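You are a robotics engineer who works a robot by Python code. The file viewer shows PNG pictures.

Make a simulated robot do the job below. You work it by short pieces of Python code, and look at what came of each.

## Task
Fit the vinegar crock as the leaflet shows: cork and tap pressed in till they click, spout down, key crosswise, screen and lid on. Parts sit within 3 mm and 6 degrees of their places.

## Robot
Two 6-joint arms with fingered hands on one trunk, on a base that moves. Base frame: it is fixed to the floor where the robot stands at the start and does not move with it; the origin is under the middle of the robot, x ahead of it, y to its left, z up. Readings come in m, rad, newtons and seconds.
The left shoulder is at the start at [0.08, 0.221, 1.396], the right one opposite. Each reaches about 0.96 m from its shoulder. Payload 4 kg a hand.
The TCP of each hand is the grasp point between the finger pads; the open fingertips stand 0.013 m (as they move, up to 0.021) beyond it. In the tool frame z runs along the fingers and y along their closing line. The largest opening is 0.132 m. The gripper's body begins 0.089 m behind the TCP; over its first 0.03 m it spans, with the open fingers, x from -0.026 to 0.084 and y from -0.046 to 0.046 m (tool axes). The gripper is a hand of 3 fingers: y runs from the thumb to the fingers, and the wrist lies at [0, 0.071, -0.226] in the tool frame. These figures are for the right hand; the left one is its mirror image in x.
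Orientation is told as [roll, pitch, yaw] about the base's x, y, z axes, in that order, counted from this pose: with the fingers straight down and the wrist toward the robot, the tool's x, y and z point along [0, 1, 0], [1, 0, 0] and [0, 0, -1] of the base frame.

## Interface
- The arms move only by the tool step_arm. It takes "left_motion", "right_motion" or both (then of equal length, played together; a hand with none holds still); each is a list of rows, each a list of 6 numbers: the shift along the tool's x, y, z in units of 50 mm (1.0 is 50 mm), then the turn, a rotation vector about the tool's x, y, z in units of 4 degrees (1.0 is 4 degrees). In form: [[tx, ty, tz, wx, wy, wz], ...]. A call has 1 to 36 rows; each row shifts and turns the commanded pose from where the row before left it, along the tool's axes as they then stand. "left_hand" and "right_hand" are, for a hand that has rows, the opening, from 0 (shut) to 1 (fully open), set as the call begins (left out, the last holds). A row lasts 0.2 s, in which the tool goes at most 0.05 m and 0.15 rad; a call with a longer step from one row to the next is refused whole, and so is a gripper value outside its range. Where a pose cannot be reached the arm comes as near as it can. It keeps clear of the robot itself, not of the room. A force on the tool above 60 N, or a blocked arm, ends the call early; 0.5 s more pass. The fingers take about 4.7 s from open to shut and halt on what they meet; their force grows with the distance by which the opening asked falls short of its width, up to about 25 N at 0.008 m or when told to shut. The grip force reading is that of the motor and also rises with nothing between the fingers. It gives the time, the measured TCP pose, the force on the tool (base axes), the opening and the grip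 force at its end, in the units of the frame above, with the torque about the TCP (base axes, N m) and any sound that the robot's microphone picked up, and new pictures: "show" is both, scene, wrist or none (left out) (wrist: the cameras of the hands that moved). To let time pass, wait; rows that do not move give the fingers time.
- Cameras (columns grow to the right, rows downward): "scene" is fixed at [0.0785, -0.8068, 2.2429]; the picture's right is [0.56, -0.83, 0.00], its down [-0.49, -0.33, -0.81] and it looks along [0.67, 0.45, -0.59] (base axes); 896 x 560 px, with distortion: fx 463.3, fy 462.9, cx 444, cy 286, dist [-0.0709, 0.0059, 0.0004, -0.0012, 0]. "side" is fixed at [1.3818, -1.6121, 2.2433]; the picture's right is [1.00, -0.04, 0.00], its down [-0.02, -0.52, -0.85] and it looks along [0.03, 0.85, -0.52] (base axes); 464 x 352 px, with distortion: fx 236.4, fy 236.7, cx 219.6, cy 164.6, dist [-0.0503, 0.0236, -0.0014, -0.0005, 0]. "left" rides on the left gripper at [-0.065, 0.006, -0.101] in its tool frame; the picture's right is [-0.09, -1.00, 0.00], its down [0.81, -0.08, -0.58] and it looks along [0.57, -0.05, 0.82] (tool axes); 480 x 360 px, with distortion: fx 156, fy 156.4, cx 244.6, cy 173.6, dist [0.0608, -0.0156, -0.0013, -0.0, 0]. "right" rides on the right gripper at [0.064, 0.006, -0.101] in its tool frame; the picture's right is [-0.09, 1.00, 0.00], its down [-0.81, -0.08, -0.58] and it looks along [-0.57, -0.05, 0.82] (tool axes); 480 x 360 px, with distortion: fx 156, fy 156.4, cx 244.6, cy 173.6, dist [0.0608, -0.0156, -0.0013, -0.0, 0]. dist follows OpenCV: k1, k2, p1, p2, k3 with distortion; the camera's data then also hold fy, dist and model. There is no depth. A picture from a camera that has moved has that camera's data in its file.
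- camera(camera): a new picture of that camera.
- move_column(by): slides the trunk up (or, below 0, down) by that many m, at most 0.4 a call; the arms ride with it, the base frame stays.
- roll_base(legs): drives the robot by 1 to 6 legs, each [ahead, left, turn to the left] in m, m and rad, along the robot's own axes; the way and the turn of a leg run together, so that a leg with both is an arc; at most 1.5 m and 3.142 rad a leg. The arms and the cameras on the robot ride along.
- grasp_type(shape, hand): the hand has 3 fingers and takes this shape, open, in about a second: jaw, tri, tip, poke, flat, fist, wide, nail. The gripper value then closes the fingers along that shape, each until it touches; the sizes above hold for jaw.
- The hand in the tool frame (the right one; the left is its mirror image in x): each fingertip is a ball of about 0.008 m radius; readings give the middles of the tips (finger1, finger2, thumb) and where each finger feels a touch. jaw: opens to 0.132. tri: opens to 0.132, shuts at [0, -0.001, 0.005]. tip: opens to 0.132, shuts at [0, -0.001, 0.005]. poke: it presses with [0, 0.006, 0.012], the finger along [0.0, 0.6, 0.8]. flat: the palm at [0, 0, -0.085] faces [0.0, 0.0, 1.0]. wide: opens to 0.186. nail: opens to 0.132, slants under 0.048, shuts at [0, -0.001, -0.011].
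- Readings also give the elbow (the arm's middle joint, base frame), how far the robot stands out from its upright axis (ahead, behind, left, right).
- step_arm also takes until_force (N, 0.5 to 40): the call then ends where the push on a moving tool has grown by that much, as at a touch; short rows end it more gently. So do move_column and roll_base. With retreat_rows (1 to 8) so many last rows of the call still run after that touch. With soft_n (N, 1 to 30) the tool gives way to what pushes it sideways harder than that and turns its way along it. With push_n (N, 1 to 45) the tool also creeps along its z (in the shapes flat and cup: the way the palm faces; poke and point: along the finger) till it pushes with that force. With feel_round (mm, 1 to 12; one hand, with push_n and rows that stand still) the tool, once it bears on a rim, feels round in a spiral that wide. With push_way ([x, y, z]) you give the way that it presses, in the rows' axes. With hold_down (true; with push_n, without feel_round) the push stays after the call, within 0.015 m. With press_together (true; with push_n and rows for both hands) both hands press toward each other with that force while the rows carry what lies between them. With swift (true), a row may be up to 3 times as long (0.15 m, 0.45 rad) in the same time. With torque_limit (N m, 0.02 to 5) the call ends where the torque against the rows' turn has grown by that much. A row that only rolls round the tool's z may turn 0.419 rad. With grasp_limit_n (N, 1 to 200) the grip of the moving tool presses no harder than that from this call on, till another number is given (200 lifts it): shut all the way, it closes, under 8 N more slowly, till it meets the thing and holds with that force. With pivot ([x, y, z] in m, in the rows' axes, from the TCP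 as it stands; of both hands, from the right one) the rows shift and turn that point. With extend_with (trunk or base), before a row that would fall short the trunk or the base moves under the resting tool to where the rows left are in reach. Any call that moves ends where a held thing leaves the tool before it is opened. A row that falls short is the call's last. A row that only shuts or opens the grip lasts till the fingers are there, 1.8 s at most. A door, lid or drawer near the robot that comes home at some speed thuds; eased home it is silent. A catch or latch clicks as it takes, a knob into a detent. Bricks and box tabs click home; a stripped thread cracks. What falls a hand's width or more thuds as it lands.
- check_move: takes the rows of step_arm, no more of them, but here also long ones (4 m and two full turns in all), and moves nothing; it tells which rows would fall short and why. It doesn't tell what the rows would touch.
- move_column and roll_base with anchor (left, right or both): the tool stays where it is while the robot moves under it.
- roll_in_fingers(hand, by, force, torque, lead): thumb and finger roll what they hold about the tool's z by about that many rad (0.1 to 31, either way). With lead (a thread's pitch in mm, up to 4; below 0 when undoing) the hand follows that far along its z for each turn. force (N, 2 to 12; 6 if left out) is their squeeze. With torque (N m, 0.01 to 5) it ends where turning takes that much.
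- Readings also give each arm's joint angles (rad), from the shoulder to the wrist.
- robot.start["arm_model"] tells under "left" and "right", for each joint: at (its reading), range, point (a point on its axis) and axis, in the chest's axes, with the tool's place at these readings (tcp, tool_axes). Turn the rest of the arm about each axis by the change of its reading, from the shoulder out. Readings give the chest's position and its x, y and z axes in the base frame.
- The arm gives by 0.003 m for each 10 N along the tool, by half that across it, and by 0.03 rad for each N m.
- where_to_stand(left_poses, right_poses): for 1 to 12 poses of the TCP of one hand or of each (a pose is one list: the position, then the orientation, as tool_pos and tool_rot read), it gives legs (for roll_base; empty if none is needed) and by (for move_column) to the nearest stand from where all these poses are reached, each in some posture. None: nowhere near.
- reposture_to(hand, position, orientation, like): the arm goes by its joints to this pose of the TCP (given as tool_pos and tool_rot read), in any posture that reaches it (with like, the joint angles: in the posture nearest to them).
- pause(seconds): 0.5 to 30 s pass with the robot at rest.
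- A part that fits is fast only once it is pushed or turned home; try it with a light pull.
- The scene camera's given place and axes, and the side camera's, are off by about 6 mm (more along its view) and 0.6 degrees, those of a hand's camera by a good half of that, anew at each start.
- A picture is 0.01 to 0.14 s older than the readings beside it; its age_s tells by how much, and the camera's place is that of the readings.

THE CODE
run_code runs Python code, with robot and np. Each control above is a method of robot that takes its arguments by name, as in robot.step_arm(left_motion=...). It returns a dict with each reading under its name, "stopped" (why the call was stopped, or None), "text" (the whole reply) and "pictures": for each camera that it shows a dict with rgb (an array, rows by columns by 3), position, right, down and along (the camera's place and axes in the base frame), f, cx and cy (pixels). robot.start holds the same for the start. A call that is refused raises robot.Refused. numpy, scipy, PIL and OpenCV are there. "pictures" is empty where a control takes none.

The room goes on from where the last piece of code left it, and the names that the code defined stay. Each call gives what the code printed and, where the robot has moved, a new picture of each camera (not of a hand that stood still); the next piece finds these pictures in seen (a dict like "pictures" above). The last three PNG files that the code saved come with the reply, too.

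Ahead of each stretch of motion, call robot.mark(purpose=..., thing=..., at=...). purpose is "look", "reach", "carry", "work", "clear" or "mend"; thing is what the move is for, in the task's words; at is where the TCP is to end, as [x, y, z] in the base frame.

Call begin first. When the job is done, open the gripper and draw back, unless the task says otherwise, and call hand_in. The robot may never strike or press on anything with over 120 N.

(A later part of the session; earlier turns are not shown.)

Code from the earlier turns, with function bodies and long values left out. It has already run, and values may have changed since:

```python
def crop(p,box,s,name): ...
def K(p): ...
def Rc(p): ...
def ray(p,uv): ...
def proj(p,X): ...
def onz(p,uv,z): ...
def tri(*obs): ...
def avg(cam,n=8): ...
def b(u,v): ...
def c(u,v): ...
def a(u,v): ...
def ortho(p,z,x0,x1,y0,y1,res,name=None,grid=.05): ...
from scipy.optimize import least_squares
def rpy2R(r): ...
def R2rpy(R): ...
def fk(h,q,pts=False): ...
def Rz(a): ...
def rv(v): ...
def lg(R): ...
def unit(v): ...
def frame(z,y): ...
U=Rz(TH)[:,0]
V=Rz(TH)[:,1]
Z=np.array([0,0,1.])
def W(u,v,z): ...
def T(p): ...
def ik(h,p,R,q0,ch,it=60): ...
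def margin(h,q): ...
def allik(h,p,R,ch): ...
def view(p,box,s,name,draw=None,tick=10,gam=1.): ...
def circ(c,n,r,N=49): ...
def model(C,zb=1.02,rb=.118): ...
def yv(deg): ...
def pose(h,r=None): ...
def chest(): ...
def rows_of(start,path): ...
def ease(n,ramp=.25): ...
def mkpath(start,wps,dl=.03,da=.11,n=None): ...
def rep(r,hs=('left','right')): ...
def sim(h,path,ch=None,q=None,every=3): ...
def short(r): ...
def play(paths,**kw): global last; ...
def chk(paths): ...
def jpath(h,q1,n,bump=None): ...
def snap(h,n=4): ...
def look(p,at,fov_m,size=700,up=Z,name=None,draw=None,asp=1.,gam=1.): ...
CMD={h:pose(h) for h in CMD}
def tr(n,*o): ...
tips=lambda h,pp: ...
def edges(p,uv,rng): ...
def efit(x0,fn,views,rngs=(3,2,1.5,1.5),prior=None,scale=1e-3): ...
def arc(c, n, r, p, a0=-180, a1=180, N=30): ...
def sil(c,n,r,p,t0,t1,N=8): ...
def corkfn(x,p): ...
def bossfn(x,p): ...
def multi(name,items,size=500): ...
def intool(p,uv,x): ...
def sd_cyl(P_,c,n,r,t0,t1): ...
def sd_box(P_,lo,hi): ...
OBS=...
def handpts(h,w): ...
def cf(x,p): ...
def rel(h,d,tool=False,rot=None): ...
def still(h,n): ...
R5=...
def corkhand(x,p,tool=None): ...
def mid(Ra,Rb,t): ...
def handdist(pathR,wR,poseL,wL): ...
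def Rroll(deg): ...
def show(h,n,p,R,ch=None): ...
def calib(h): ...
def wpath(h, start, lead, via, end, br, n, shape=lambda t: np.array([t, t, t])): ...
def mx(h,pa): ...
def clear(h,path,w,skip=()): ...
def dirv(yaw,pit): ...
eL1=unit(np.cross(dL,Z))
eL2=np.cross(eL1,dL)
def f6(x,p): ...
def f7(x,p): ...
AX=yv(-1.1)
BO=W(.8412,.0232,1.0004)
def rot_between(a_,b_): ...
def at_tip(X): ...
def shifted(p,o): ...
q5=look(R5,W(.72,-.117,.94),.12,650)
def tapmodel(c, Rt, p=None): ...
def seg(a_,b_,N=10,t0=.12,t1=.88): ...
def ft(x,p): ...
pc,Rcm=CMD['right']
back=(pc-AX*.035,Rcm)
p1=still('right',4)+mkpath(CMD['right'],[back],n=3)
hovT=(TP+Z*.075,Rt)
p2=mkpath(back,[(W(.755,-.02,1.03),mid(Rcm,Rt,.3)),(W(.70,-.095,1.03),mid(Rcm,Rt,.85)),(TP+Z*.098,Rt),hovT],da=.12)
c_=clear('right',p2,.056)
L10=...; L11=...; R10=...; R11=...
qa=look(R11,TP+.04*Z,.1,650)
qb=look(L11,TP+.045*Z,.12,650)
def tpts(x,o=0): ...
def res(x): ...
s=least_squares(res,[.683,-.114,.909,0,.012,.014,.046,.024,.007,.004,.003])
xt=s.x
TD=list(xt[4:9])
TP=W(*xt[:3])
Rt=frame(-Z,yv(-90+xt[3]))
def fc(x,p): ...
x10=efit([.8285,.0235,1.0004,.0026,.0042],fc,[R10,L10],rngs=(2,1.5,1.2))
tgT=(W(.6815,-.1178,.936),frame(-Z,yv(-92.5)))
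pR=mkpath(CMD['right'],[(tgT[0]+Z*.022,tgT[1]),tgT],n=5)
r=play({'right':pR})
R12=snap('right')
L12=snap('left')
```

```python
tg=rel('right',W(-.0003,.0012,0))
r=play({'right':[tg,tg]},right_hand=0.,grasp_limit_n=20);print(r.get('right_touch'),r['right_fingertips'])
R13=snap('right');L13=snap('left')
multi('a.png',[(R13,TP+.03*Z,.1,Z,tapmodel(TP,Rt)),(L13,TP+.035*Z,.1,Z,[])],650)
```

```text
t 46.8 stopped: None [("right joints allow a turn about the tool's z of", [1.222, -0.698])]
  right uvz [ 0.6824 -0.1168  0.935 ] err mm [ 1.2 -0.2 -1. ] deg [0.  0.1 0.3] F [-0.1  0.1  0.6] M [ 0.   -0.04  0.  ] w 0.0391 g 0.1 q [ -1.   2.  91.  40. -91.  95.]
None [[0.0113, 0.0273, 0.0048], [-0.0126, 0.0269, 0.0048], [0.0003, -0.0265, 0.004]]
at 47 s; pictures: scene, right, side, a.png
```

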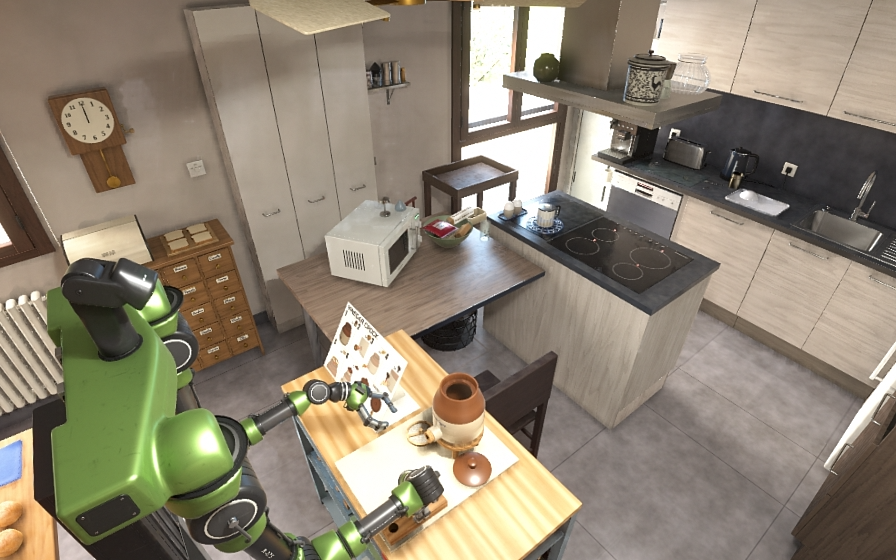

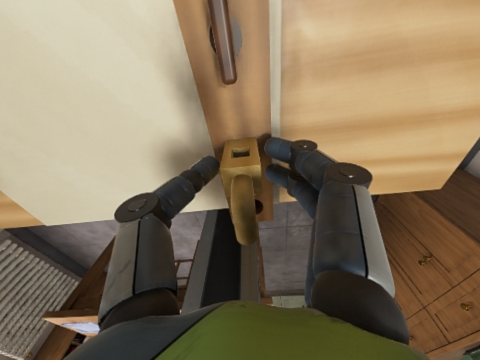

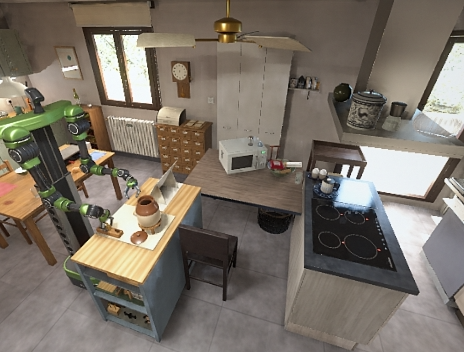

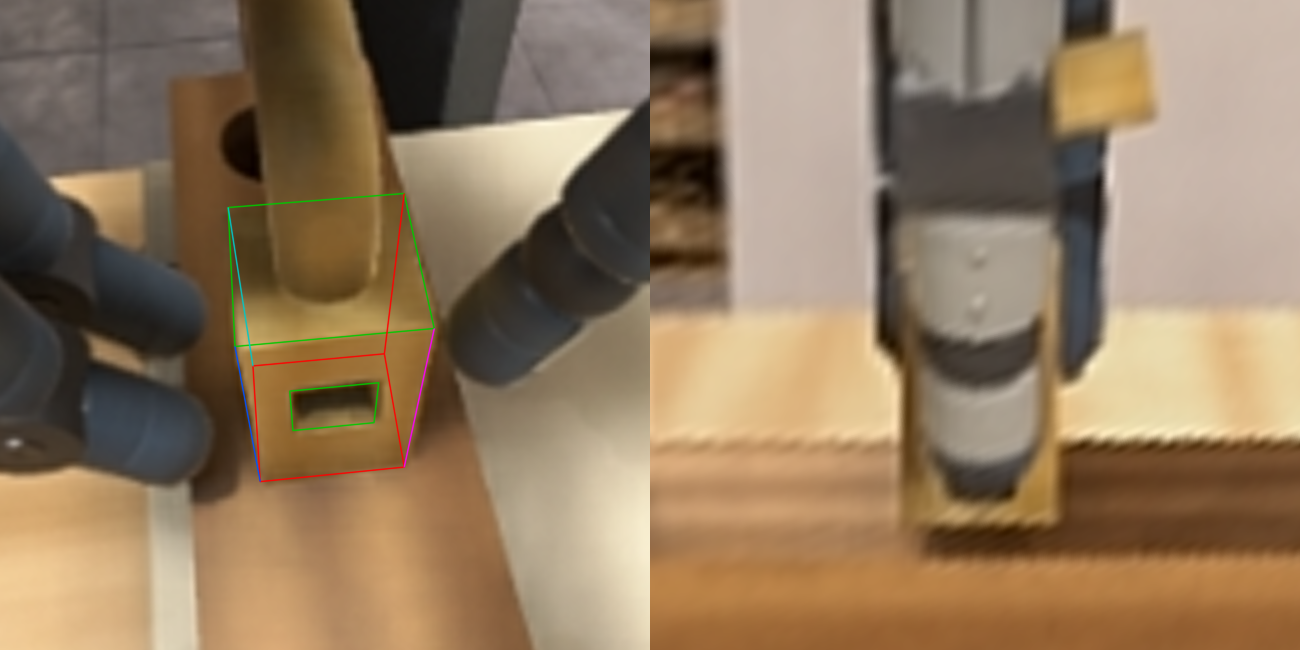

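```python
r=play({'right':still('right',5)},right_hand=0.);print(r.get('right_touch'),r['right_fingertips'])
R13=snap('right');L13=snap('left')
if r.get('right_touch') and len(r['right_touch'])==3 and r['right_finger_force']>10:
    tg=rel('right',Z*.042)
    robot.mark(purpose='carry',thing='tap',at=(BO-AX*.04).tolist())
    r=play({'right':mkpath(CMD['right'],[tg],n=6)});print(r.get('right_touch'),r['right_fingertips'])
R14=snap('right');L14=snap('left')
multi('a.png',[(R13,TP+.03*Z,.1,Z,tapmodel(TP,Rt)),(L13,TP+.035*Z,.1,Z,[])],650)
d_=R14['tool'][0]-R13['tool'][0]
multi('b.png',[(R14,TP+d_+.03*Z,.1,Z,tapmodel(TP+d_,Rt)),(L14,TP+d_+.02*Z,.13,Z,[])],650)
```

```text
t 48.5 stopped: None [('left_mean force', [0.04, 0.15, -0.28]), ('right_mean force', [0.0, -0.19, 0.02]), ('right_touch', [[0.0109, 0.0146, 0.0042], [-0.0102, 0.0147, 0.004], [0.0003, -0.012, 0.0023]]), ("right joints allow a turn about the tool's z of", [1.222, -0.698])]
  right uvz [ 0.6824 -0.1168  0.9349] err mm [ 1.2 -0.2 -1.1] deg [0.  0.1 0.3] F [-0.3 -0.3  0. ] M [-0.01 -0.    0.01] w 0.0247 g 20.2 q [ -1.   2.  91.  40. -91.  95.]
[[0.0109, 0.0146, 0.0042], [-0.0102, 0.0147, 0.004], [0.0003, -0.012, 0.0023]] [[0.0122, 0.0186, 0.0049], [-0.0124, 0.0204, 0.0045], [-0.0002, -0.0182, 0.0027]]
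t 50.1 stopped: None [('right_touch', [[0.0108, 0.014, 0.0039], [-0.0102, 0.0149, 0.0039], [-0.0002, -0.0127, 0.002]]), ("right joints allow a turn about the tool's z of", [1.222, -0.524])]
  right uvz [ 0.6832 -0.1159  0.976 ] err mm [ 2.   0.7 -2. ] deg [ 0.1 -0.  -0.3] F [-0.5 -1.2 -0.1] M [0.02 0.01 0.01] w 0.0247 g 20.1 q [ -2.   2.  98.  40. -96. 100.]
[[0.0108, 0.014, 0.0039], [-0.0102, 0.0149, 0.0039], [-0.0002, -0.0127, 0.002]] [[0.0122, 0.0186, 0.0049], [-0.0124, 0.0204, 0.0045], [-0.0002, -0.0182, 0.0027]]
at 50 s; pictures: scene, right, side, a.png, b.png
```

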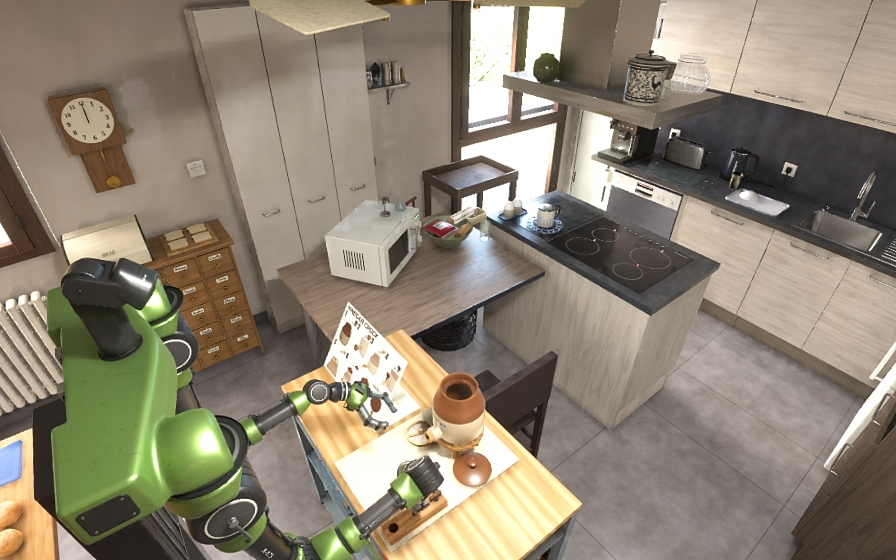

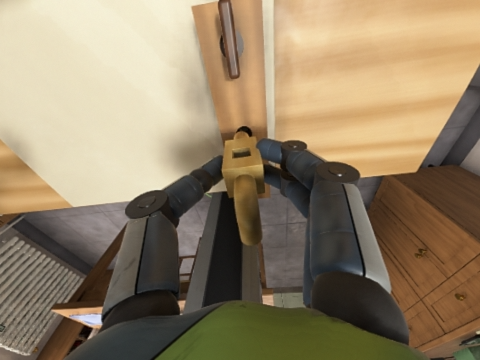

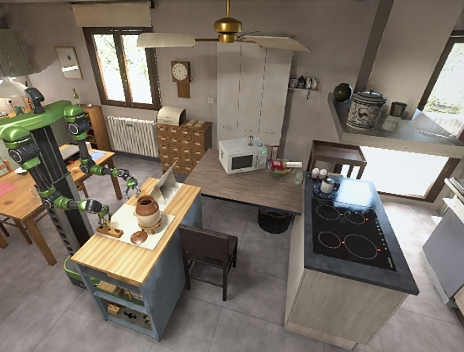

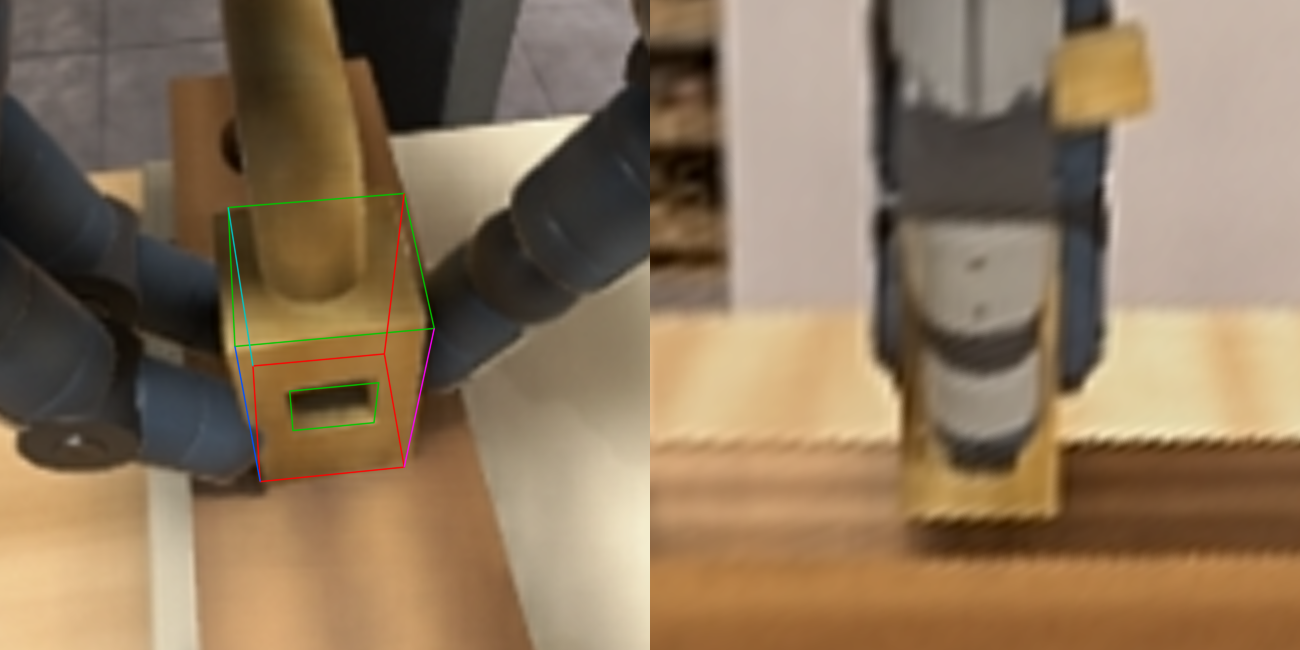

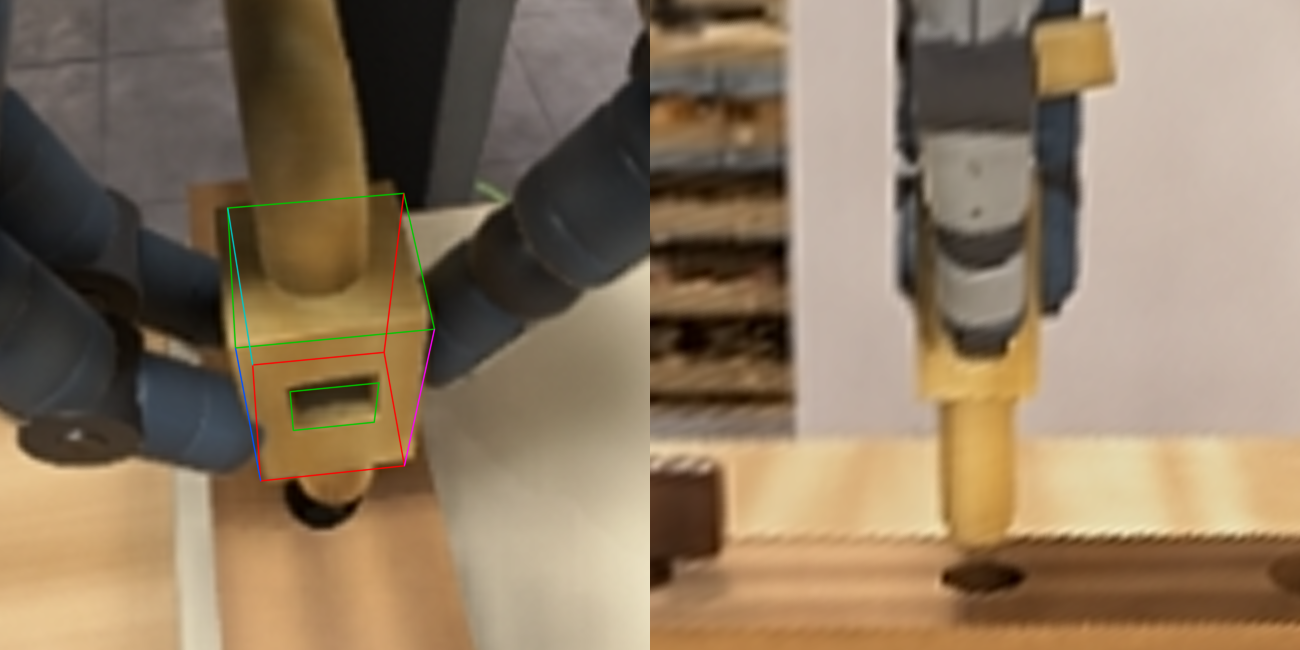

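```python
def tappose(x,tool):
    tp,tR=tool;return tp+tR@x[:3],tR@rv(np.radians(x[3:6]))
def fth(x,p,tool=None):
    c,Rt=tappose(x,tool or p['tool']);hx,hy,Lb,zk,k=TD;f=lambda L:np.array(L)@Rt.T+c;zk=-zk
    E=[seg([hx,hy,0],[hx,hy,-Lb],6,t0=.65),seg([hx,-hy,0],[hx,-hy,-Lb]),seg([hx,hy,-Lb],[-hx,hy,-Lb]),seg([hx,-hy,-Lb],[-hx,-hy,-Lb]),seg([hx,hy,0],[hx,-hy,0],4,t1=.3),seg([hx,hy,-Lb],[hx,-hy,-Lb]),seg([-hx,hy,-Lb],[-hx,-hy,-Lb],3,.03,.12),
       seg([hx,k,zk+k],[hx,k,zk-k],4,.5),seg([hx,k,zk-k],[hx,-k,zk-k],8),seg([hx,-k,zk+k],[hx,-k,zk-k],4,.5)]
    return [f(e) for e in E]
tp,tR=R13['tool'];x0=np.r_[tR.T@(TP-tp)+[0,0,-.001],2,0,0]
xth=efit(x0,fth,[R14],rngs=(2,1.5,1.2),prior=lambda x:(x-x0)/[.003,.003,.003,6,6,6])
multi('a.png',[(R14,TP+d_+.03*Z,.08,Z,fth(xth,R14))],650)
CF=W(.828,.0235,.9995);LS=.033
Rtap=frame(AX,-V);Rin=Rtap@rv(np.radians(xth[3:6])).T
pre=(CF-AX*(LS+.012)-Rin@xth[:3],Rin);print(T(pre[0]))
OBS.pop('tap',None);OBS['cork']=lambda P_:sd_cyl(P_,CF,AX,.018,0,.014)
pR=wpath('right',CMD['right'],[],[W(.70,-.085,1.003),W(.735,-.03,1.008)],pre,1,22,shape=lambda t:np.array([t,t,t]))
sim('right',pR,every=2);clear('right',pR,.025);handdist(pR,.025,pose('left'),.046);mx('right',pR);chk({'right':pR})
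print(np.array([T(p+R@[0,0,.06]) for p,R in pR[::2]]))
```

```text
fit [ 0.0006 -0.0011  0.024   2.6381 -0.0902 -2.48  ] sd [0.0004 0.0003 0.0004 0.4711 0.4473 0.6014] med res 0.22
[0.7589 0.0248 0.9989]
0 [ 0.682 -0.116  0.98 ] wrist [ 0.669 -0.184  1.206] elbow [ 0.33 -0.19  1.18] [ -2.   1. 100.  39. -94.  99.] 0.0000
2 [ 0.685 -0.109  0.988] wrist [ 0.63  -0.167  1.211] elbow [ 0.29 -0.19  1.17] [ -5.  -4. 107.  35. -83.  99.] 0.0000
4 [ 0.691 -0.1    0.996] wrist [ 0.595 -0.146  1.207] elbow [ 0.26 -0.2   1.17] [ -9.  -9. 111.  31. -71.  99.] 0.0000
6 [ 0.698 -0.089  1.002] wrist [ 0.568 -0.125  1.196] elbow [ 0.23 -0.21  1.18] [-14. -13. 112.  26. -59.  99.] 0.0000
8 [ 0.706 -0.076  1.005] wrist [ 0.548 -0.105  1.178] elbow [ 0.22 -0.21  1.18] [-19. -15. 111.  21. -47.  99.] 0.0000
10 [ 0.717 -0.059  1.007] wrist [ 0.535 -0.086  1.155] elbow [ 0.22 -0.22  1.18] [-24. -16. 108.  17. -35.  99.] 0.0000
12 [ 0.728 -0.042  1.008] wrist [ 0.526 -0.068  1.128] elbow [ 0.22 -0.22  1.18] [-28. -15. 103.  12. -22.  99.] 0.0000
14 [ 0.738 -0.025  1.008] wrist [ 0.521 -0.055  1.097] elbow [ 0.23 -0.22  1.18] [-31. -14.  97.   8. -10.  98.] 0.0000
16 [ 0.746 -0.008  1.006] wrist [ 0.519 -0.044  1.064] elbow [ 0.24 -0.22  1.18] [-33. -12.  89.   5.   2.  97.] 0.0002
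18 [0.753 0.008 1.003] wrist [ 0.522 -0.037  1.03 ] elbow [ 0.26 -0.21  1.17] [-34.  -9.  81.  -2.  14.  98.] 0.0000
20 [0.758 0.022 1.   ] wrist [ 0.528 -0.032  1.001] elbow [ 0.28 -0.19  1.17] [-34.  -6.  72.  -6.  25.  98.] 0.0000
21 [0.759 0.025 0.999] wrist [ 0.529 -0.031  0.996] elbow [ 0.28 -0.19  1.17] [-34.  -5.  70.  -7.  27.  98.] 0.0002
margin 21.2 max step 6.1
clear right {}
hands apart (np.float64(0.0403482678695966), 21, (np.int64(39), np.int64(15)))
n 22 max row [0.011 0.105] total rot 93.06330258640374
check: every row is in reach
[[ 0.684  -0.1161  0.9198]
 [ 0.6977 -0.1124  0.9296]
 [ 0.713  -0.106   0.941 ]
 [ 0.7279 -0.0975  0.9509]
 [ 0.7434 -0.0863  0.959 ]
 [ 0.761  -0.0706  0.9674]
 [ 0.778  -0.0527  0.9759]
 [ 0.7918 -0.0351  0.9839]
 [ 0.8029 -0.0173  0.9906]
 [ 0.8118  0.0012  0.9956]
 [ 0.8178  0.0176  0.9985]]
at 50 s; pictures: scene, side, a.png
```

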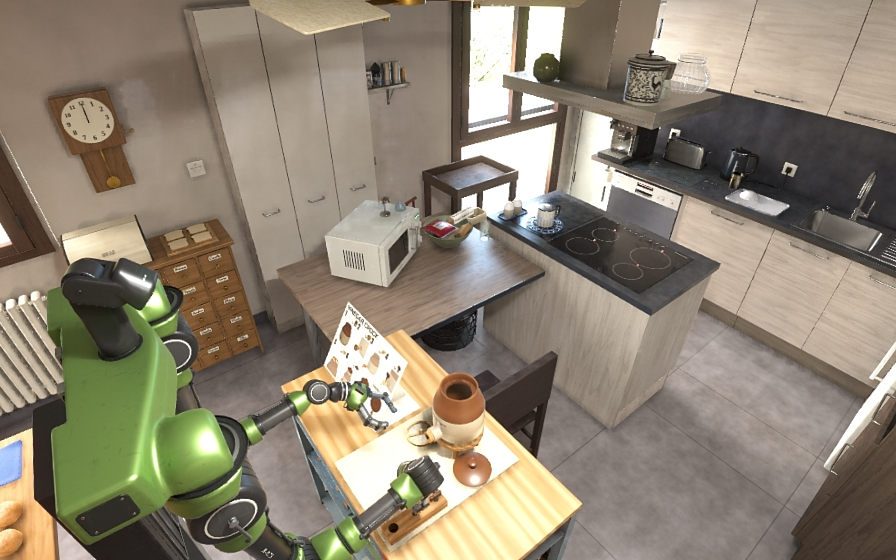

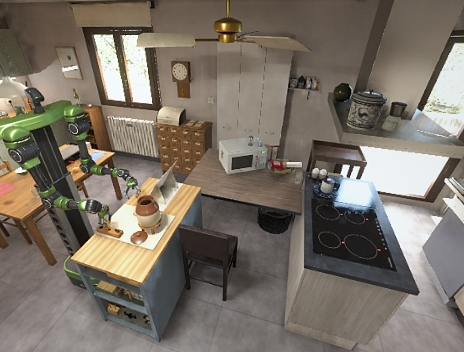

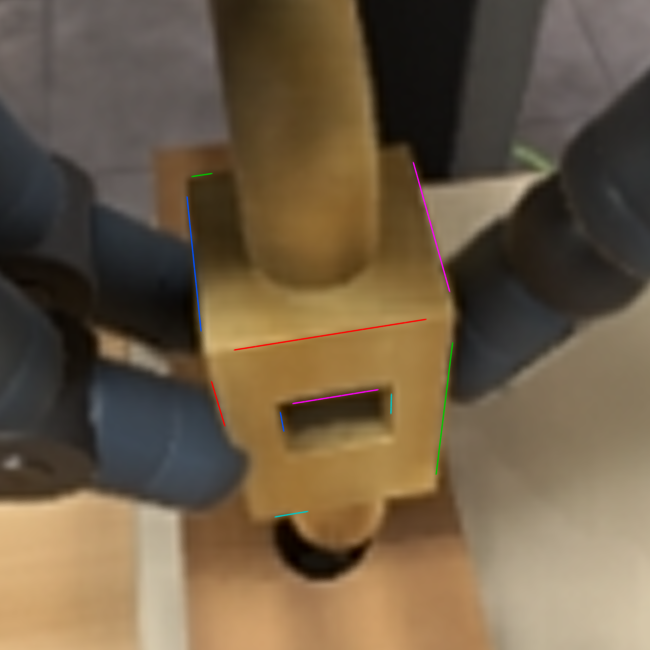

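```python
pR=wpath('right',CMD['right'],[],[W(.697,-.083,1.008),W(.733,-.028,1.01)],pre,1,19)
sim('right',pR,every=20)
if mx('right',pR) and chk({'right':pR}):
    robot.mark(purpose='carry',thing='tap',at=pre[0].tolist())
    r=play({'right':pR});print(r.get('right_touch'),r['right_fingertips'])
    R15=snap('right');L15=snap('left')
    c,Rt_=tappose(xth,R15['tool'])
    oL=.0015*eL1+.0055*eL2
    multi('a.png',[(p,CF-.035*AX,.13,Z,tapmodel(c,Rt_)+[circ(c+LS*Rt_[:,2],Rt_[:,2],.006),circ(CF,AX,.009),circ(CF,AX,.0182)]) for p in(R15,shifted(L15,oL))],700)
```

```text
0 [ 0.682 -0.115  0.981] wrist [ 0.666 -0.183  1.207] elbow [ 0.32 -0.19  1.18] [ -2.   1. 100.  39. -93.  99.] 0.0000
18 [0.759 0.025 0.999] wrist [ 0.529 -0.031  0.996] elbow [ 0.28 -0.19  1.17] [-34.  -5.  70.  -7.  27.  98.] 0.0000
margin 21.8 max step 7.1
n 19 max row [0.012 0.12 ] total rot 92.81617024635084
check: every row is in reach
t 54.3 stopped: None [('right_touch', [[0.011, 0.0123, 0.0033], [-0.0101, 0.0139, 0.0045], [0.0004, -0.0115, 0.0028]]), ("right joints allow a turn about the tool's z of", [1.92, -0.349])]
  right uvz [0.7581 0.0259 0.9978] err mm [-0.9  1.1 -1.1] deg [ 0.  -0.2 -0.1] F [ 0.2  0.5 -0.3] M [0.01 0.   0.02] w 0.024 g 19.8 q [-34.  -5.  70.  -5.  27.  96.]
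[[0.011, 0.0123, 0.0033], [-0.0101, 0.0139, 0.0045], [0.0004, -0.0115, 0.0028]] [[0.0122, 0.0184, 0.0048], [-0.0112, 0.0189, 0.0053], [-0.0002, -0.0182, 0.0027]]
at 54 s; pictures: scene, right, side, a.png
```

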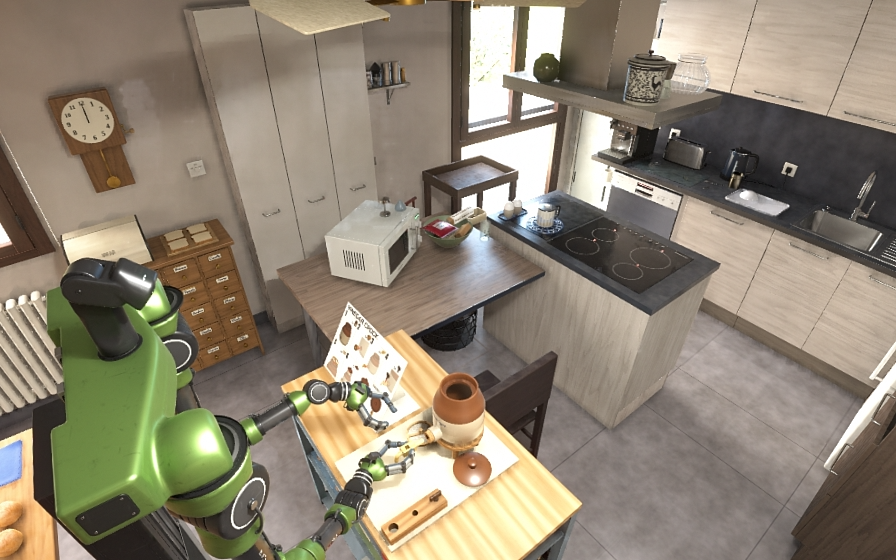

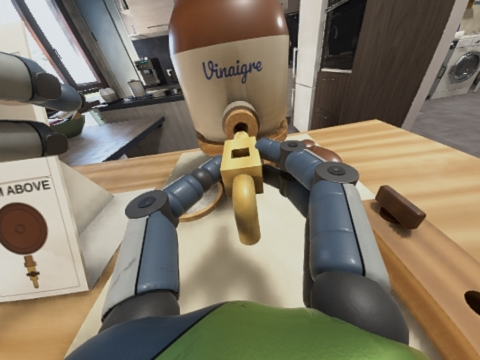

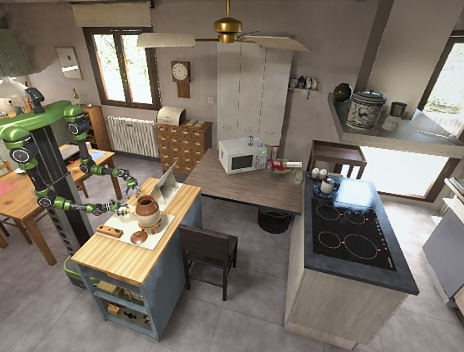

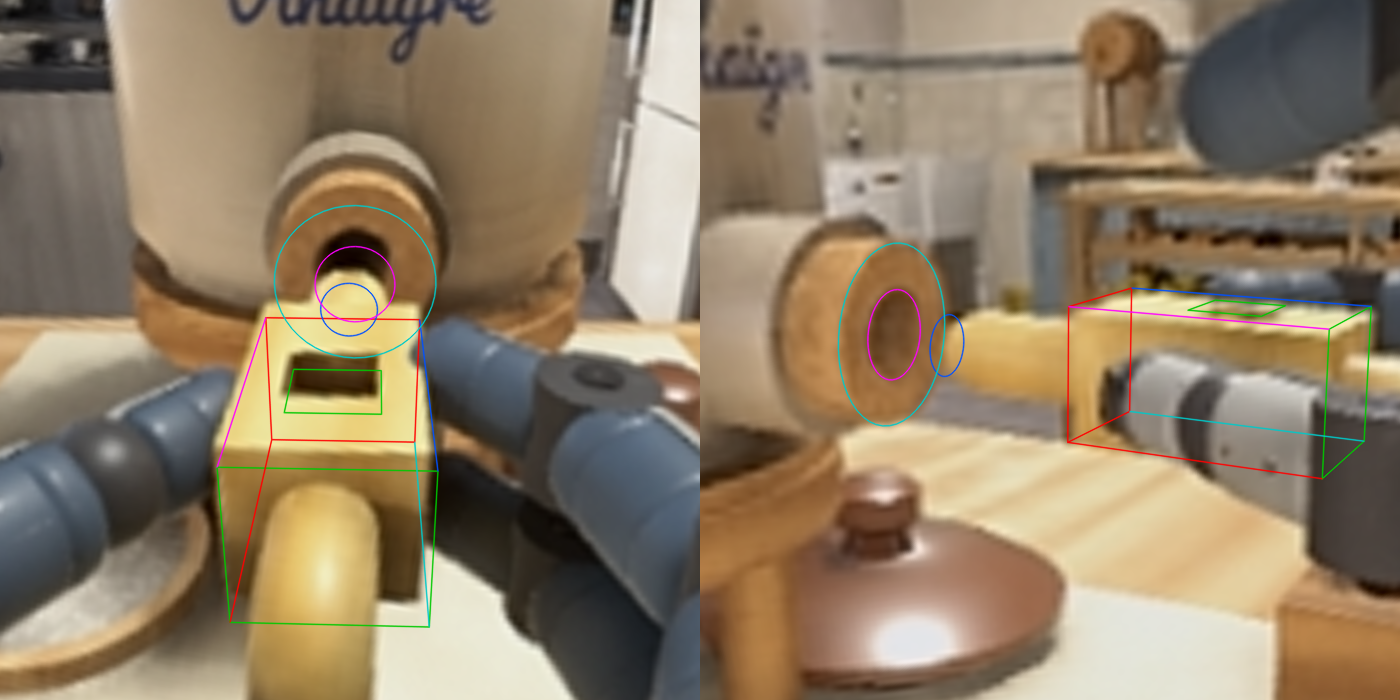

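```python
for n in('R3','R4','R5','R6','R10','R11','R12','R13','R14','R15','L3','L4','L6','L10','L11','L15'):
    p=globals()[n];tp,tR=p['tool'];print(n,tR.T@(p['position']-tp),tR.T@p['along'],T(p['position']))
rr=robot.camera(camera='right');print(rr.keys(),rr['text'])
```

```text
R3 [ 0.0643  0.0077 -0.1015] [-0.5728 -0.0545  0.8178] [ 0.7821 -0.1388  1.1704]
R4 [ 0.0652  0.0071 -0.1017] [-0.575  -0.0556  0.8163] [ 0.8552 -0.0752  1.0456]
R5 [ 0.0651  0.0061 -0.1021] [-0.5731 -0.0534  0.8177] [ 0.8545 -0.0742  1.0139]
R6 [ 0.064   0.0064 -0.1017] [-0.5725 -0.0524  0.8182] [0.6975 0.0881 1.0095]
R10 [ 0.0641  0.0049 -0.1012] [-0.5732 -0.0508  0.8178] [0.6936 0.0899 1.002 ]
R11 [ 0.0655  0.0088 -0.1018] [-0.575  -0.0531  0.8164] [ 0.749  -0.1211  1.0843]
R12 [ 0.0646  0.0067 -0.1017] [-0.5725 -0.053   0.8181] [ 0.747  -0.1287  1.0361]
R13 [ 0.0643  0.0074 -0.1012] [-0.5731 -0.0533  0.8178] [ 0.7466 -0.1266  1.036 ]
R14 [ 0.0641  0.0068 -0.102 ] [-0.5737 -0.0505  0.8176] [ 0.7469 -0.1259  1.078 ]
R15 [ 0.0653  0.0069 -0.0993] [-0.5731 -0.0527  0.8178] [0.6581 0.0229 1.0623]
L3 [-0.0648  0.0059 -0.1008] [ 0.5718 -0.0528  0.8187] [0.5282 0.2409 1.1042]
L4 [-0.0629  0.0068 -0.1022] [ 0.572  -0.0512  0.8187] [0.6892 0.2255 1.0483]
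L6 [-0.063   0.0069 -0.102 ] [ 0.5725 -0.0513  0.8184] [0.6893 0.2257 1.0481]
L10 [-0.0649  0.0057 -0.1025] [ 0.5722 -0.0539  0.8184] [0.6889 0.226  1.0489]
L11 [-0.0649  0.0057 -0.1026] [ 0.5718 -0.0539  0.8186] [0.689  0.2257 1.049 ]
L15 [-0.0649  0.0057 -0.1025] [ 0.5719 -0.054   0.8186] [0.689  0.226  1.0489]
dict_keys(['stopped', 'text', 'taken', 'pictures']) taken
at 54 s; pictures: none, as the robot has not moved
```

```python
HE={'right':np.array([.0646,.0068,-.1014]),'left':np.array([-.0645,.0062,-.1014])}
def camtool(p):
    tp,tR=p['tool'];return (p['position']-tR@HE[p['h']],tR)
def f15(x,p,ref=None):
    ref=ref or R15;c,Rt=tappose(x,camtool(ref));cf_=W(*x[6:9]);n=Rt[:,2];hx,hy,Lb,zk,k=TD;rs,ls=x[11:13]
    if p['h']=='right':
        f=lambda L:np.array(L)@Rt.T+c
        return fth(x,p,camtool(ref))+[f(seg([hx,hy,0],[hx,-hy,0],4,.78,.92)),arc(cf_,AX,.009,p,-60,60,12),arc(cf_,AX,.0182,p,-100,100,20),arc(cf_+.014*AX,AX,.0182,p,-70,70,14)]+sil(c,n,rs,p,.021,.027,4)
    o=x[9]*eL1+x[10]*eL2;c=c+o;cf_=cf_+o;f=lambda L:np.array(L)@Rt.T+c
    return [arc(cf_,AX,.009,p),arc(cf_+.014*AX,AX,.0182,p,-80,80,16)]+sil(cf_,AX,.0182,p,.002,.012,5)+sil(c,n,rs,p,.009,.026,14)+[f(seg([hx,-hy,0],[-hx,-hy,0],6,.7,.95)),f(seg([-hx,-hy,0],[-hx,-hy,-Lb],5,.03,.2))]
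x0=np.r_[xth,.828,.0235,.9995,.0015,.0055,.0078,.033]
x15=efit(x0,f15,[R15,L15],rngs=(2.5,1.5,1.2,1.2),prior=lambda x:(x-x0)/[.003,.003,.003,6,6,6,.005,.005,.005,.005,.005,.001,.001])
multi('a.png',[(p,CF-.025*AX,.11,Z,f15(x15,p)) for p in(R15,L15)],700)
c,Rt_=tappose(x15,camtool(R15));print('tip',T(c+LS*Rt_[:,2]),'rot err',np.degrees(T(lg(Rt_@Rtap.T))))
def f8(x,p):
    cc=W(x[0],x[1],0);return [arc(cc+x[2]*Z,Z,.0811,p,-60,60,30)]+sil(cc,Z,.0811,p,1.0,1.07)
x8=efit([.953,.0213,1.078],f8,[R15]);print('axis yaw',np.degrees(np.arctan2(x8[1]-x15[7],x8[0]-x15[6])))
```

```text
fit [ 0.0019 -0.0018  0.0243  1.9032  1.0984 -1.8713  0.8298  0.0237  1.0029
  0.0031  0.0025  0.0078  0.033 ] sd [0.0002 0.0001 0.0004 0.2021 0.25   0.4852 0.0006 0.0003 0.0002 0.0005
 0.0002 0.0001 0.0004] med res 0.19
tip [0.8175 0.0245 1.0014] rot err [ 0.5849 -1.4073 -0.9033]
fit [0.9478 0.023  1.0797] sd [0.0008 0.0002 0.0001] med res 0.14
axis yaw -0.3401665537253787
at 54 s; pictures: a.png
```

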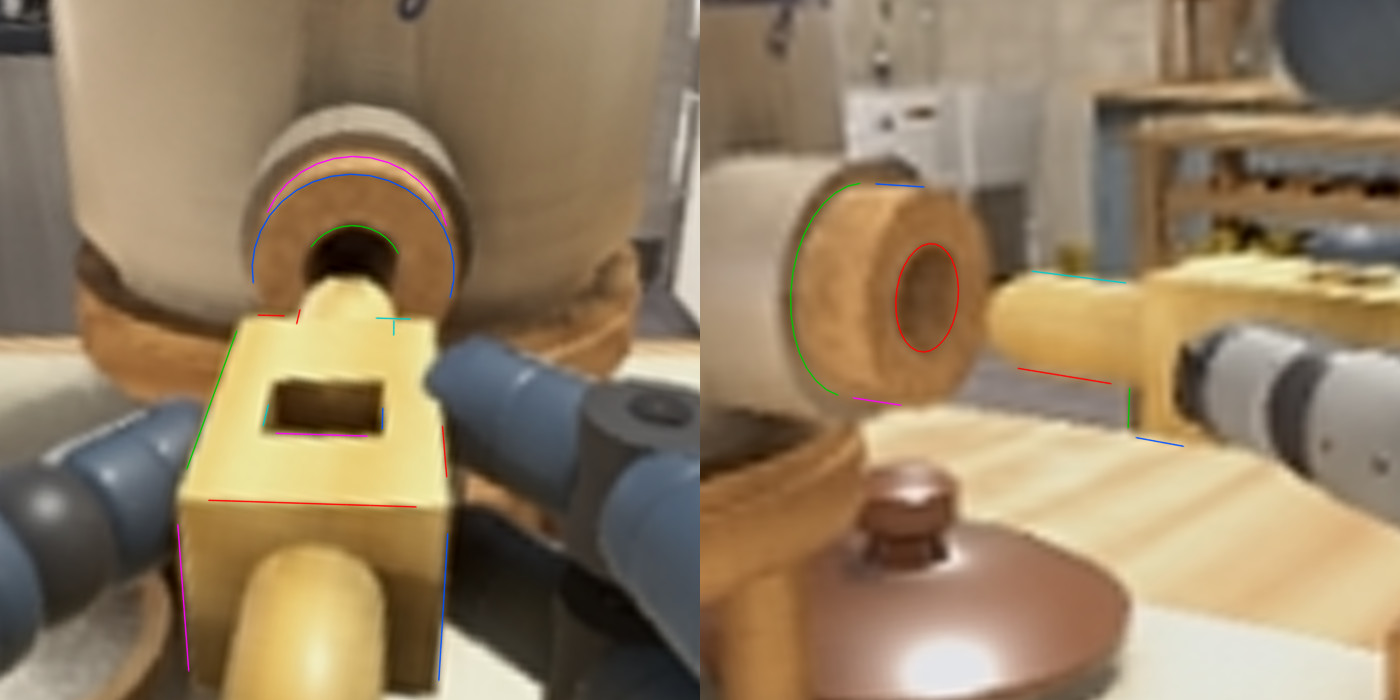

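```python
AX=yv(-.7);Rtap=frame(AX,-V)
dR=Rtap@Rt_.T;tip=c+LS*Rt_[:,2];cf15=W(*x15[6:9]);pm,Rm=pose('right');pc,Rcm=CMD['right']
def at_tip(X): return (X+dR@(pm-tip)+.3*(pc-pm),dR@Rcm)
path=mkpath(CMD['right'],[at_tip(cf15-AX*.004)],n=3)+[at_tip(cf15+AX*s) for s in np.arange(-.001,.0321,.003)]
robot.mark(purpose='work',thing='tap',at=path[-1][0].tolist())
r=play({'right':path},until_force=4);print(r.get('right_touch'),r['right_fingertips'])
print('travel',(pose('right')[0]-pm)@AX)
R16=snap('right');L16=snap('left')
multi('a.png',[(p,CF-.02*AX,.1,Z,[]) for p in(R16,L16)],650)
x0=x15[:6].copy();x16=efit(x0,lambda x,p:fth(x,p,camtool(p)),[R16],rngs=(2,1.5,1.2),prior=lambda x:(x-x0)/[.003,.003,.003,6,6,6])
print('rot err',np.degrees(T(lg(tappose(x16,camtool(R16))[1]@Rtap.T))))
```

```text
t 57.8 stopped: None [('right_touch', [[0.0117, 0.0131, 0.0038], [-0.0098, 0.0139, 0.0042], [0.0005, -0.012, 0.0028]]), ("right joints allow a turn about the tool's z of", [1.571, -0.349])]
  right uvz [0.8044 0.0236 0.9993] err mm [ 1.9  0.6 -1.8] deg [-0.3 -0.  -0. ] F [ 0.2  0.4 -0.3] M [0.   0.02 0.  ] w 0.024 g 20.1 q [-28.  -1.  67. -23.  25. 113.]
[[0.0117, 0.0131, 0.0038], [-0.0098, 0.0139, 0.0042], [0.0005, -0.012, 0.0028]] [[0.0122, 0.0184, 0.0048], [-0.0112, 0.0189, 0.0053], [-0.0002, -0.0182, 0.0027]]
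travel 0.04640912845211818
fit [ 0.0022 -0.0023  0.0249  2.0845  1.7094 -1.5573] sd [0.0003 0.0003 0.0004 0.4353 0.3205 0.5565] med res 0.18
rot err [-0.0559 -0.4293  0.299 ]
at 58 s; pictures: scene, right, side, a.png
```

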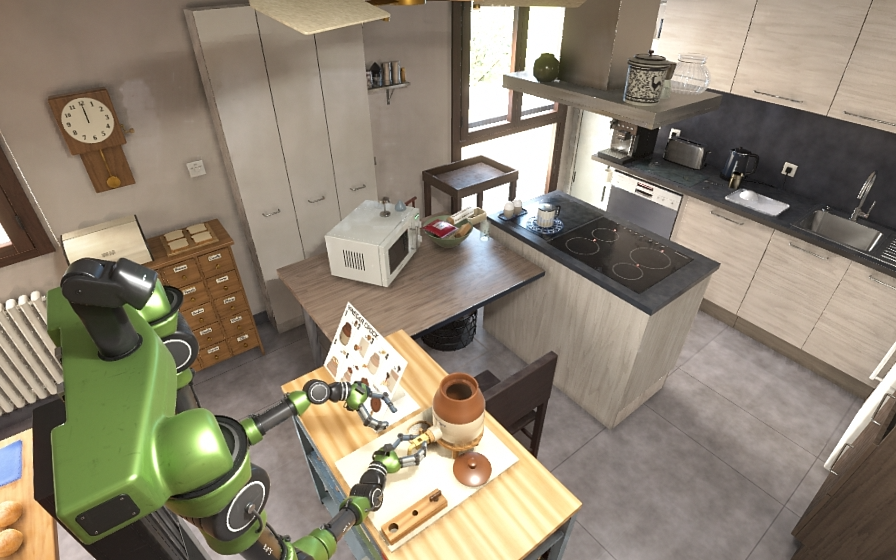

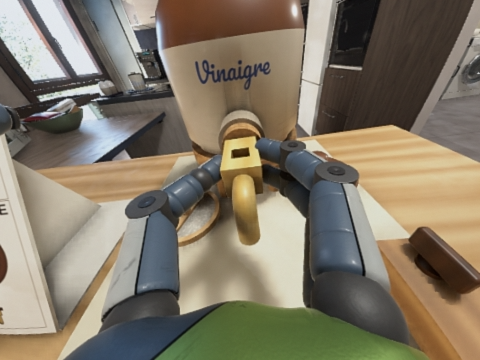

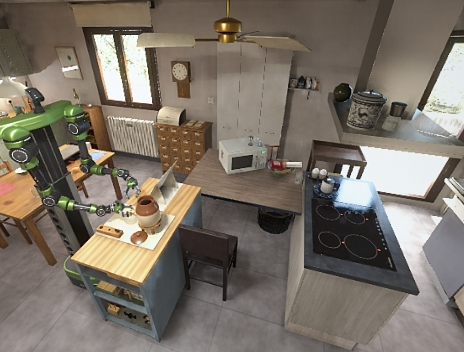

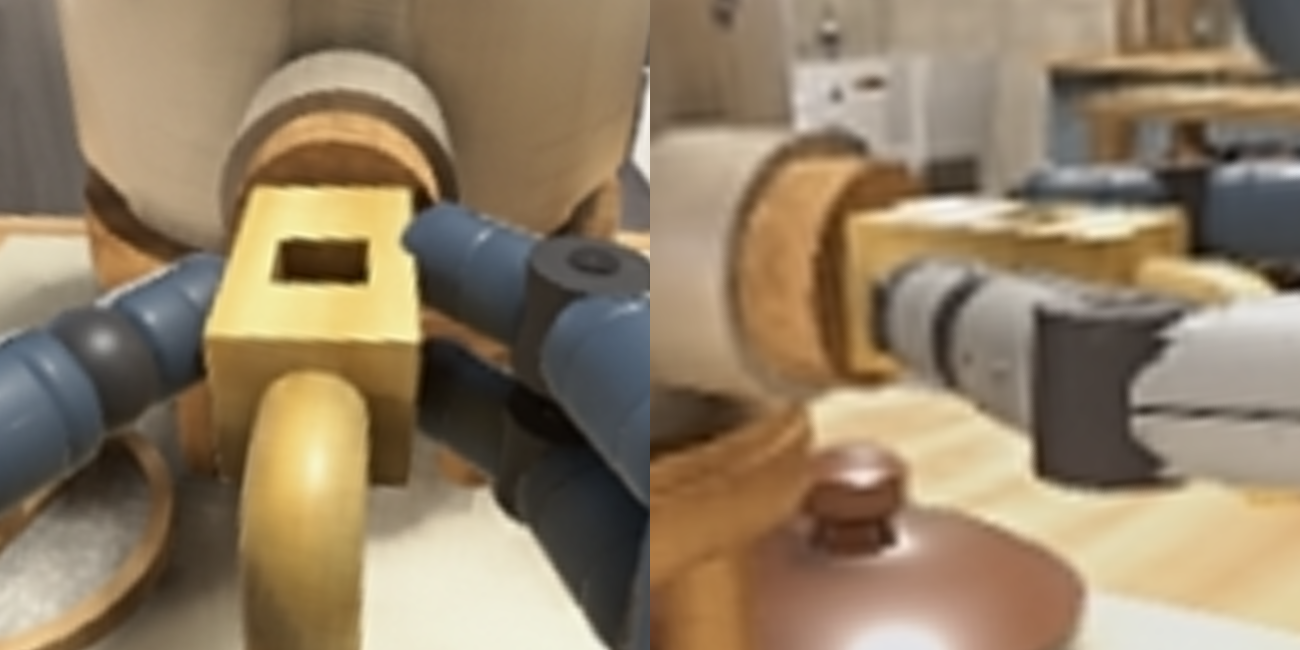

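```python
pc,Rcm=CMD['right'];pm=pose('right')[0]
path=[(pc+AX*s,Rcm) for s in np.arange(.0008,.0105,.0008)]
robot.mark(purpose='work',thing='tap',at=(pm+AX*.002).tolist())
r=play({'right':path},until_force=13);print(r.get('right_touch'),r['right_fingertips'])
print('travel',(pose('right')[0]-pm)@AX)
R17=snap('right');L17=snap('left')
multi('a.png',[(p,CF-.02*AX,.1,Z,[]) for p in(R17,L17)],650)
x0=x16[:6].copy();x17=efit(x0,lambda x,p:fth(x,p,camtool(p)),[R17],rngs=(2,1.5,1.2),prior=lambda x:(x-x0)/[.003,.003,.003,6,6,6])
print('rot err',np.degrees(T(lg(tappose(x17,camtool(R17))[1]@Rtap.T))))
```

```text
t 61.2 stopped: stopped in row 13 (right hand): the force on the tool changed by as much as was asked; the commanded pose now lies on the row's line, as far along as the tool got [('right_touch', [[0.0106, 0.0126, 0.0049], [-0.0095, 0.0134, 0.0041], [-0.0007, -0.011, 0.0033]]), ("right joints allow a turn about the tool's z of", [1.571, -0.349]), ('heard', 'snap'), ('stopped in row 13 (right hand)', "the force on the tool changed by as much as was asked; the commanded pose now lies on the row's line, as far along as the tool got")]
  right uvz [0.807  0.0228 1.    ] err mm [-6.  -0.2 -1.1] deg [-0.2 -0.   0. ] F [-4.3 -1.5 -0.8] M [ 0.02 -0.03 -0.03] w 0.0242 g 20.1 q [-28.  -0.  67. -24.  26. 114.]
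[[0.0106, 0.0126, 0.0049], [-0.0095, 0.0134, 0.0041], [-0.0007, -0.011, 0.0033]] [[0.0118, 0.0196, 0.0057], [-0.0112, 0.0189, 0.0053], [-0.0002, -0.0182, 0.0027]]
travel 0.0025164405575821987
fit [ 0.0022 -0.0022  0.0242  2.642   2.4082 -1.5375] sd [0.0003 0.0003 0.0004 0.4255 0.367  0.5529] med res 0.2
rot err [ 0.1227 -1.1445  0.9026]
at 61 s; pictures: scene, side, a.png
```

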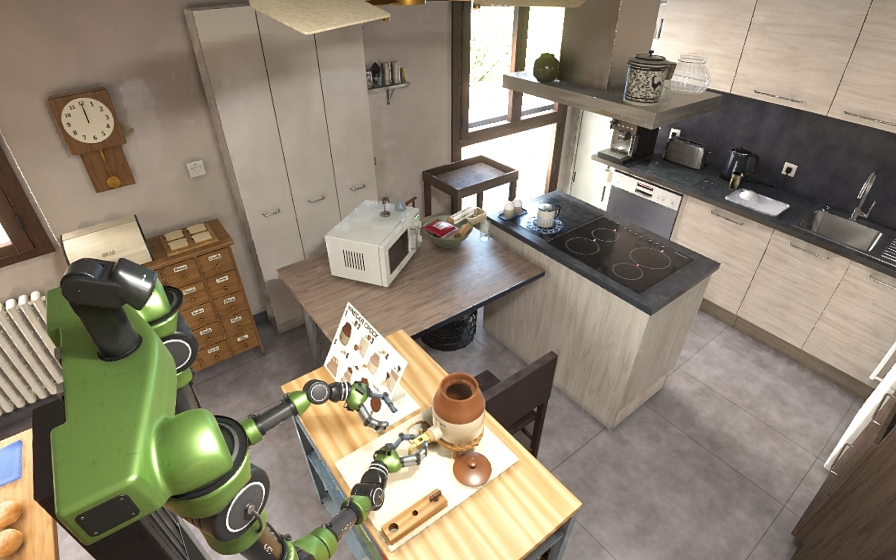

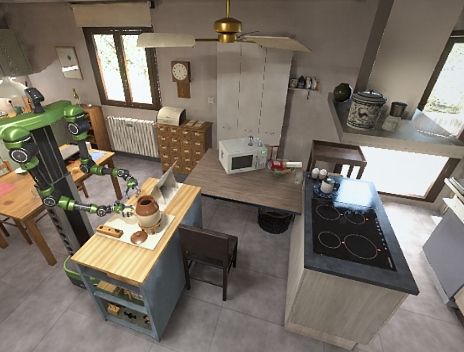

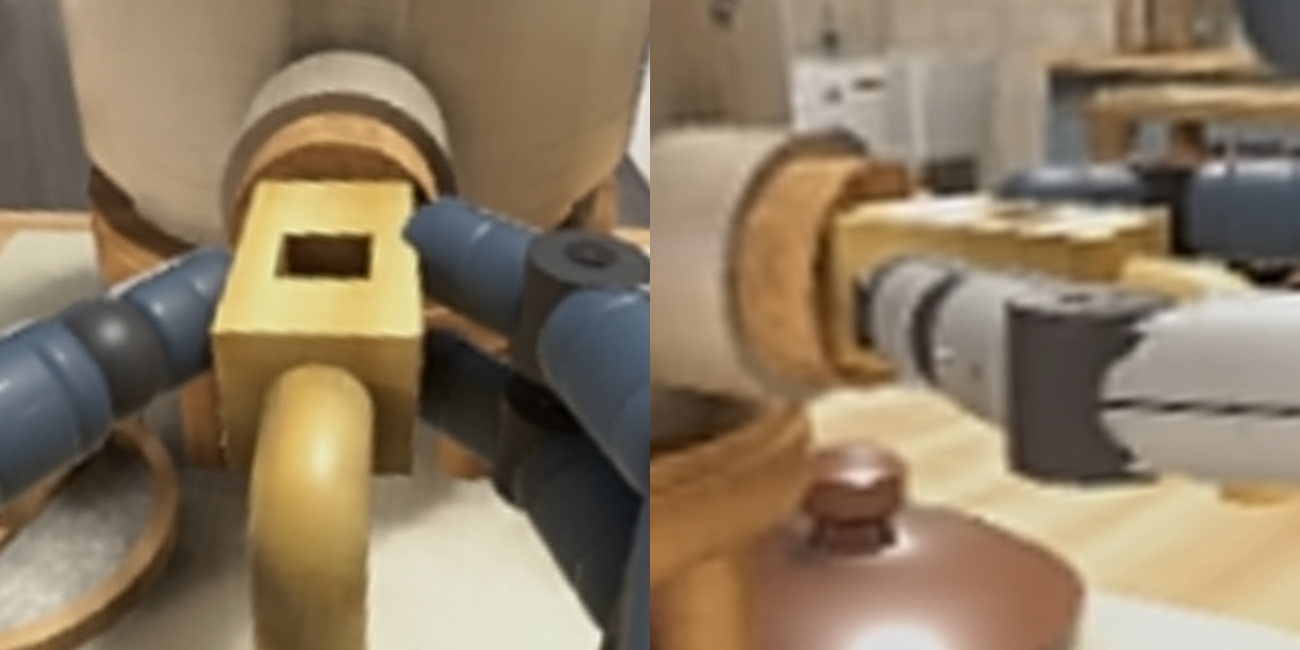

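```python
pc,Rcm=CMD['right'];pm=pose('right')[0]
path=[(pc-AX*s,Rcm) for s in np.arange(.0009,.0037,.0009)];path+=[path[-1]]*2
robot.mark(purpose='work',thing='tap',at=(pm-AX*.001).tolist())
r=play({'right':path},until_force=9);print('travel',(pose('right')[0]-pm)@AX)
R18=snap('right');L18=snap('left')
KD=[.021,.004,.019]
def keymodel(c,Rk_):
    # c: centre of the bar's top; columns: x along the bar, y across, z down the stem
    a_,b_,h_=KD[:3];f=lambda L:np.array(L)@Rk_.T+c
    return [f([[a_,b_,z],[a_,-b_,z],[-a_,-b_,z],[-a_,b_,z],[a_,b_,z]]) for z in(0,h_)]+[f([[sx*a_,sy*b_,0],[sx*a_,sy*b_,h_]]) for sx in(1,-1) for sy in(1,-1)]
KP=W(.759,-.117,.934);Rkey=frame(-Z,yv(-91))
multi('a.png',[(p,KP-.01*Z,.07,U if p is R11 else Z,keymodel(KP,Rkey)) for p in(R11,R16,shifted(L15,.003*eL1+.005*eL2))],480)
multi('b.png',[(p,CF-.02*AX,.08,Z,[]) for p in(L17,L18)],550)
```

```text
t 62.6 stopped: None [('left_mean force', [-0.02, -0.14, -0.07]), ('right_mean force', [1.22, -2.58, -2.61]), ('right_touch', [[0.011, 0.0132, 0.0045], [-0.0103, 0.0141, 0.0035], [-0.0004, -0.0126, 0.0045]]), ("right joints allow a turn about the tool's z of", [1.745, -0.349])]
  right uvz [0.8057 0.0232 1.    ] err mm [2.4 0.4 0. ] deg [-0.1  0.1  0.2] F [ 2.4 -2.6 -3. ] M [-0.01 -0.03  0.06] w 0.0228 g 19.7 q [-28.  -1.  67. -24.  25. 114.]
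travel -0.0012111467515505028
at 63 s; pictures: scene, side, a.png, b.png
```

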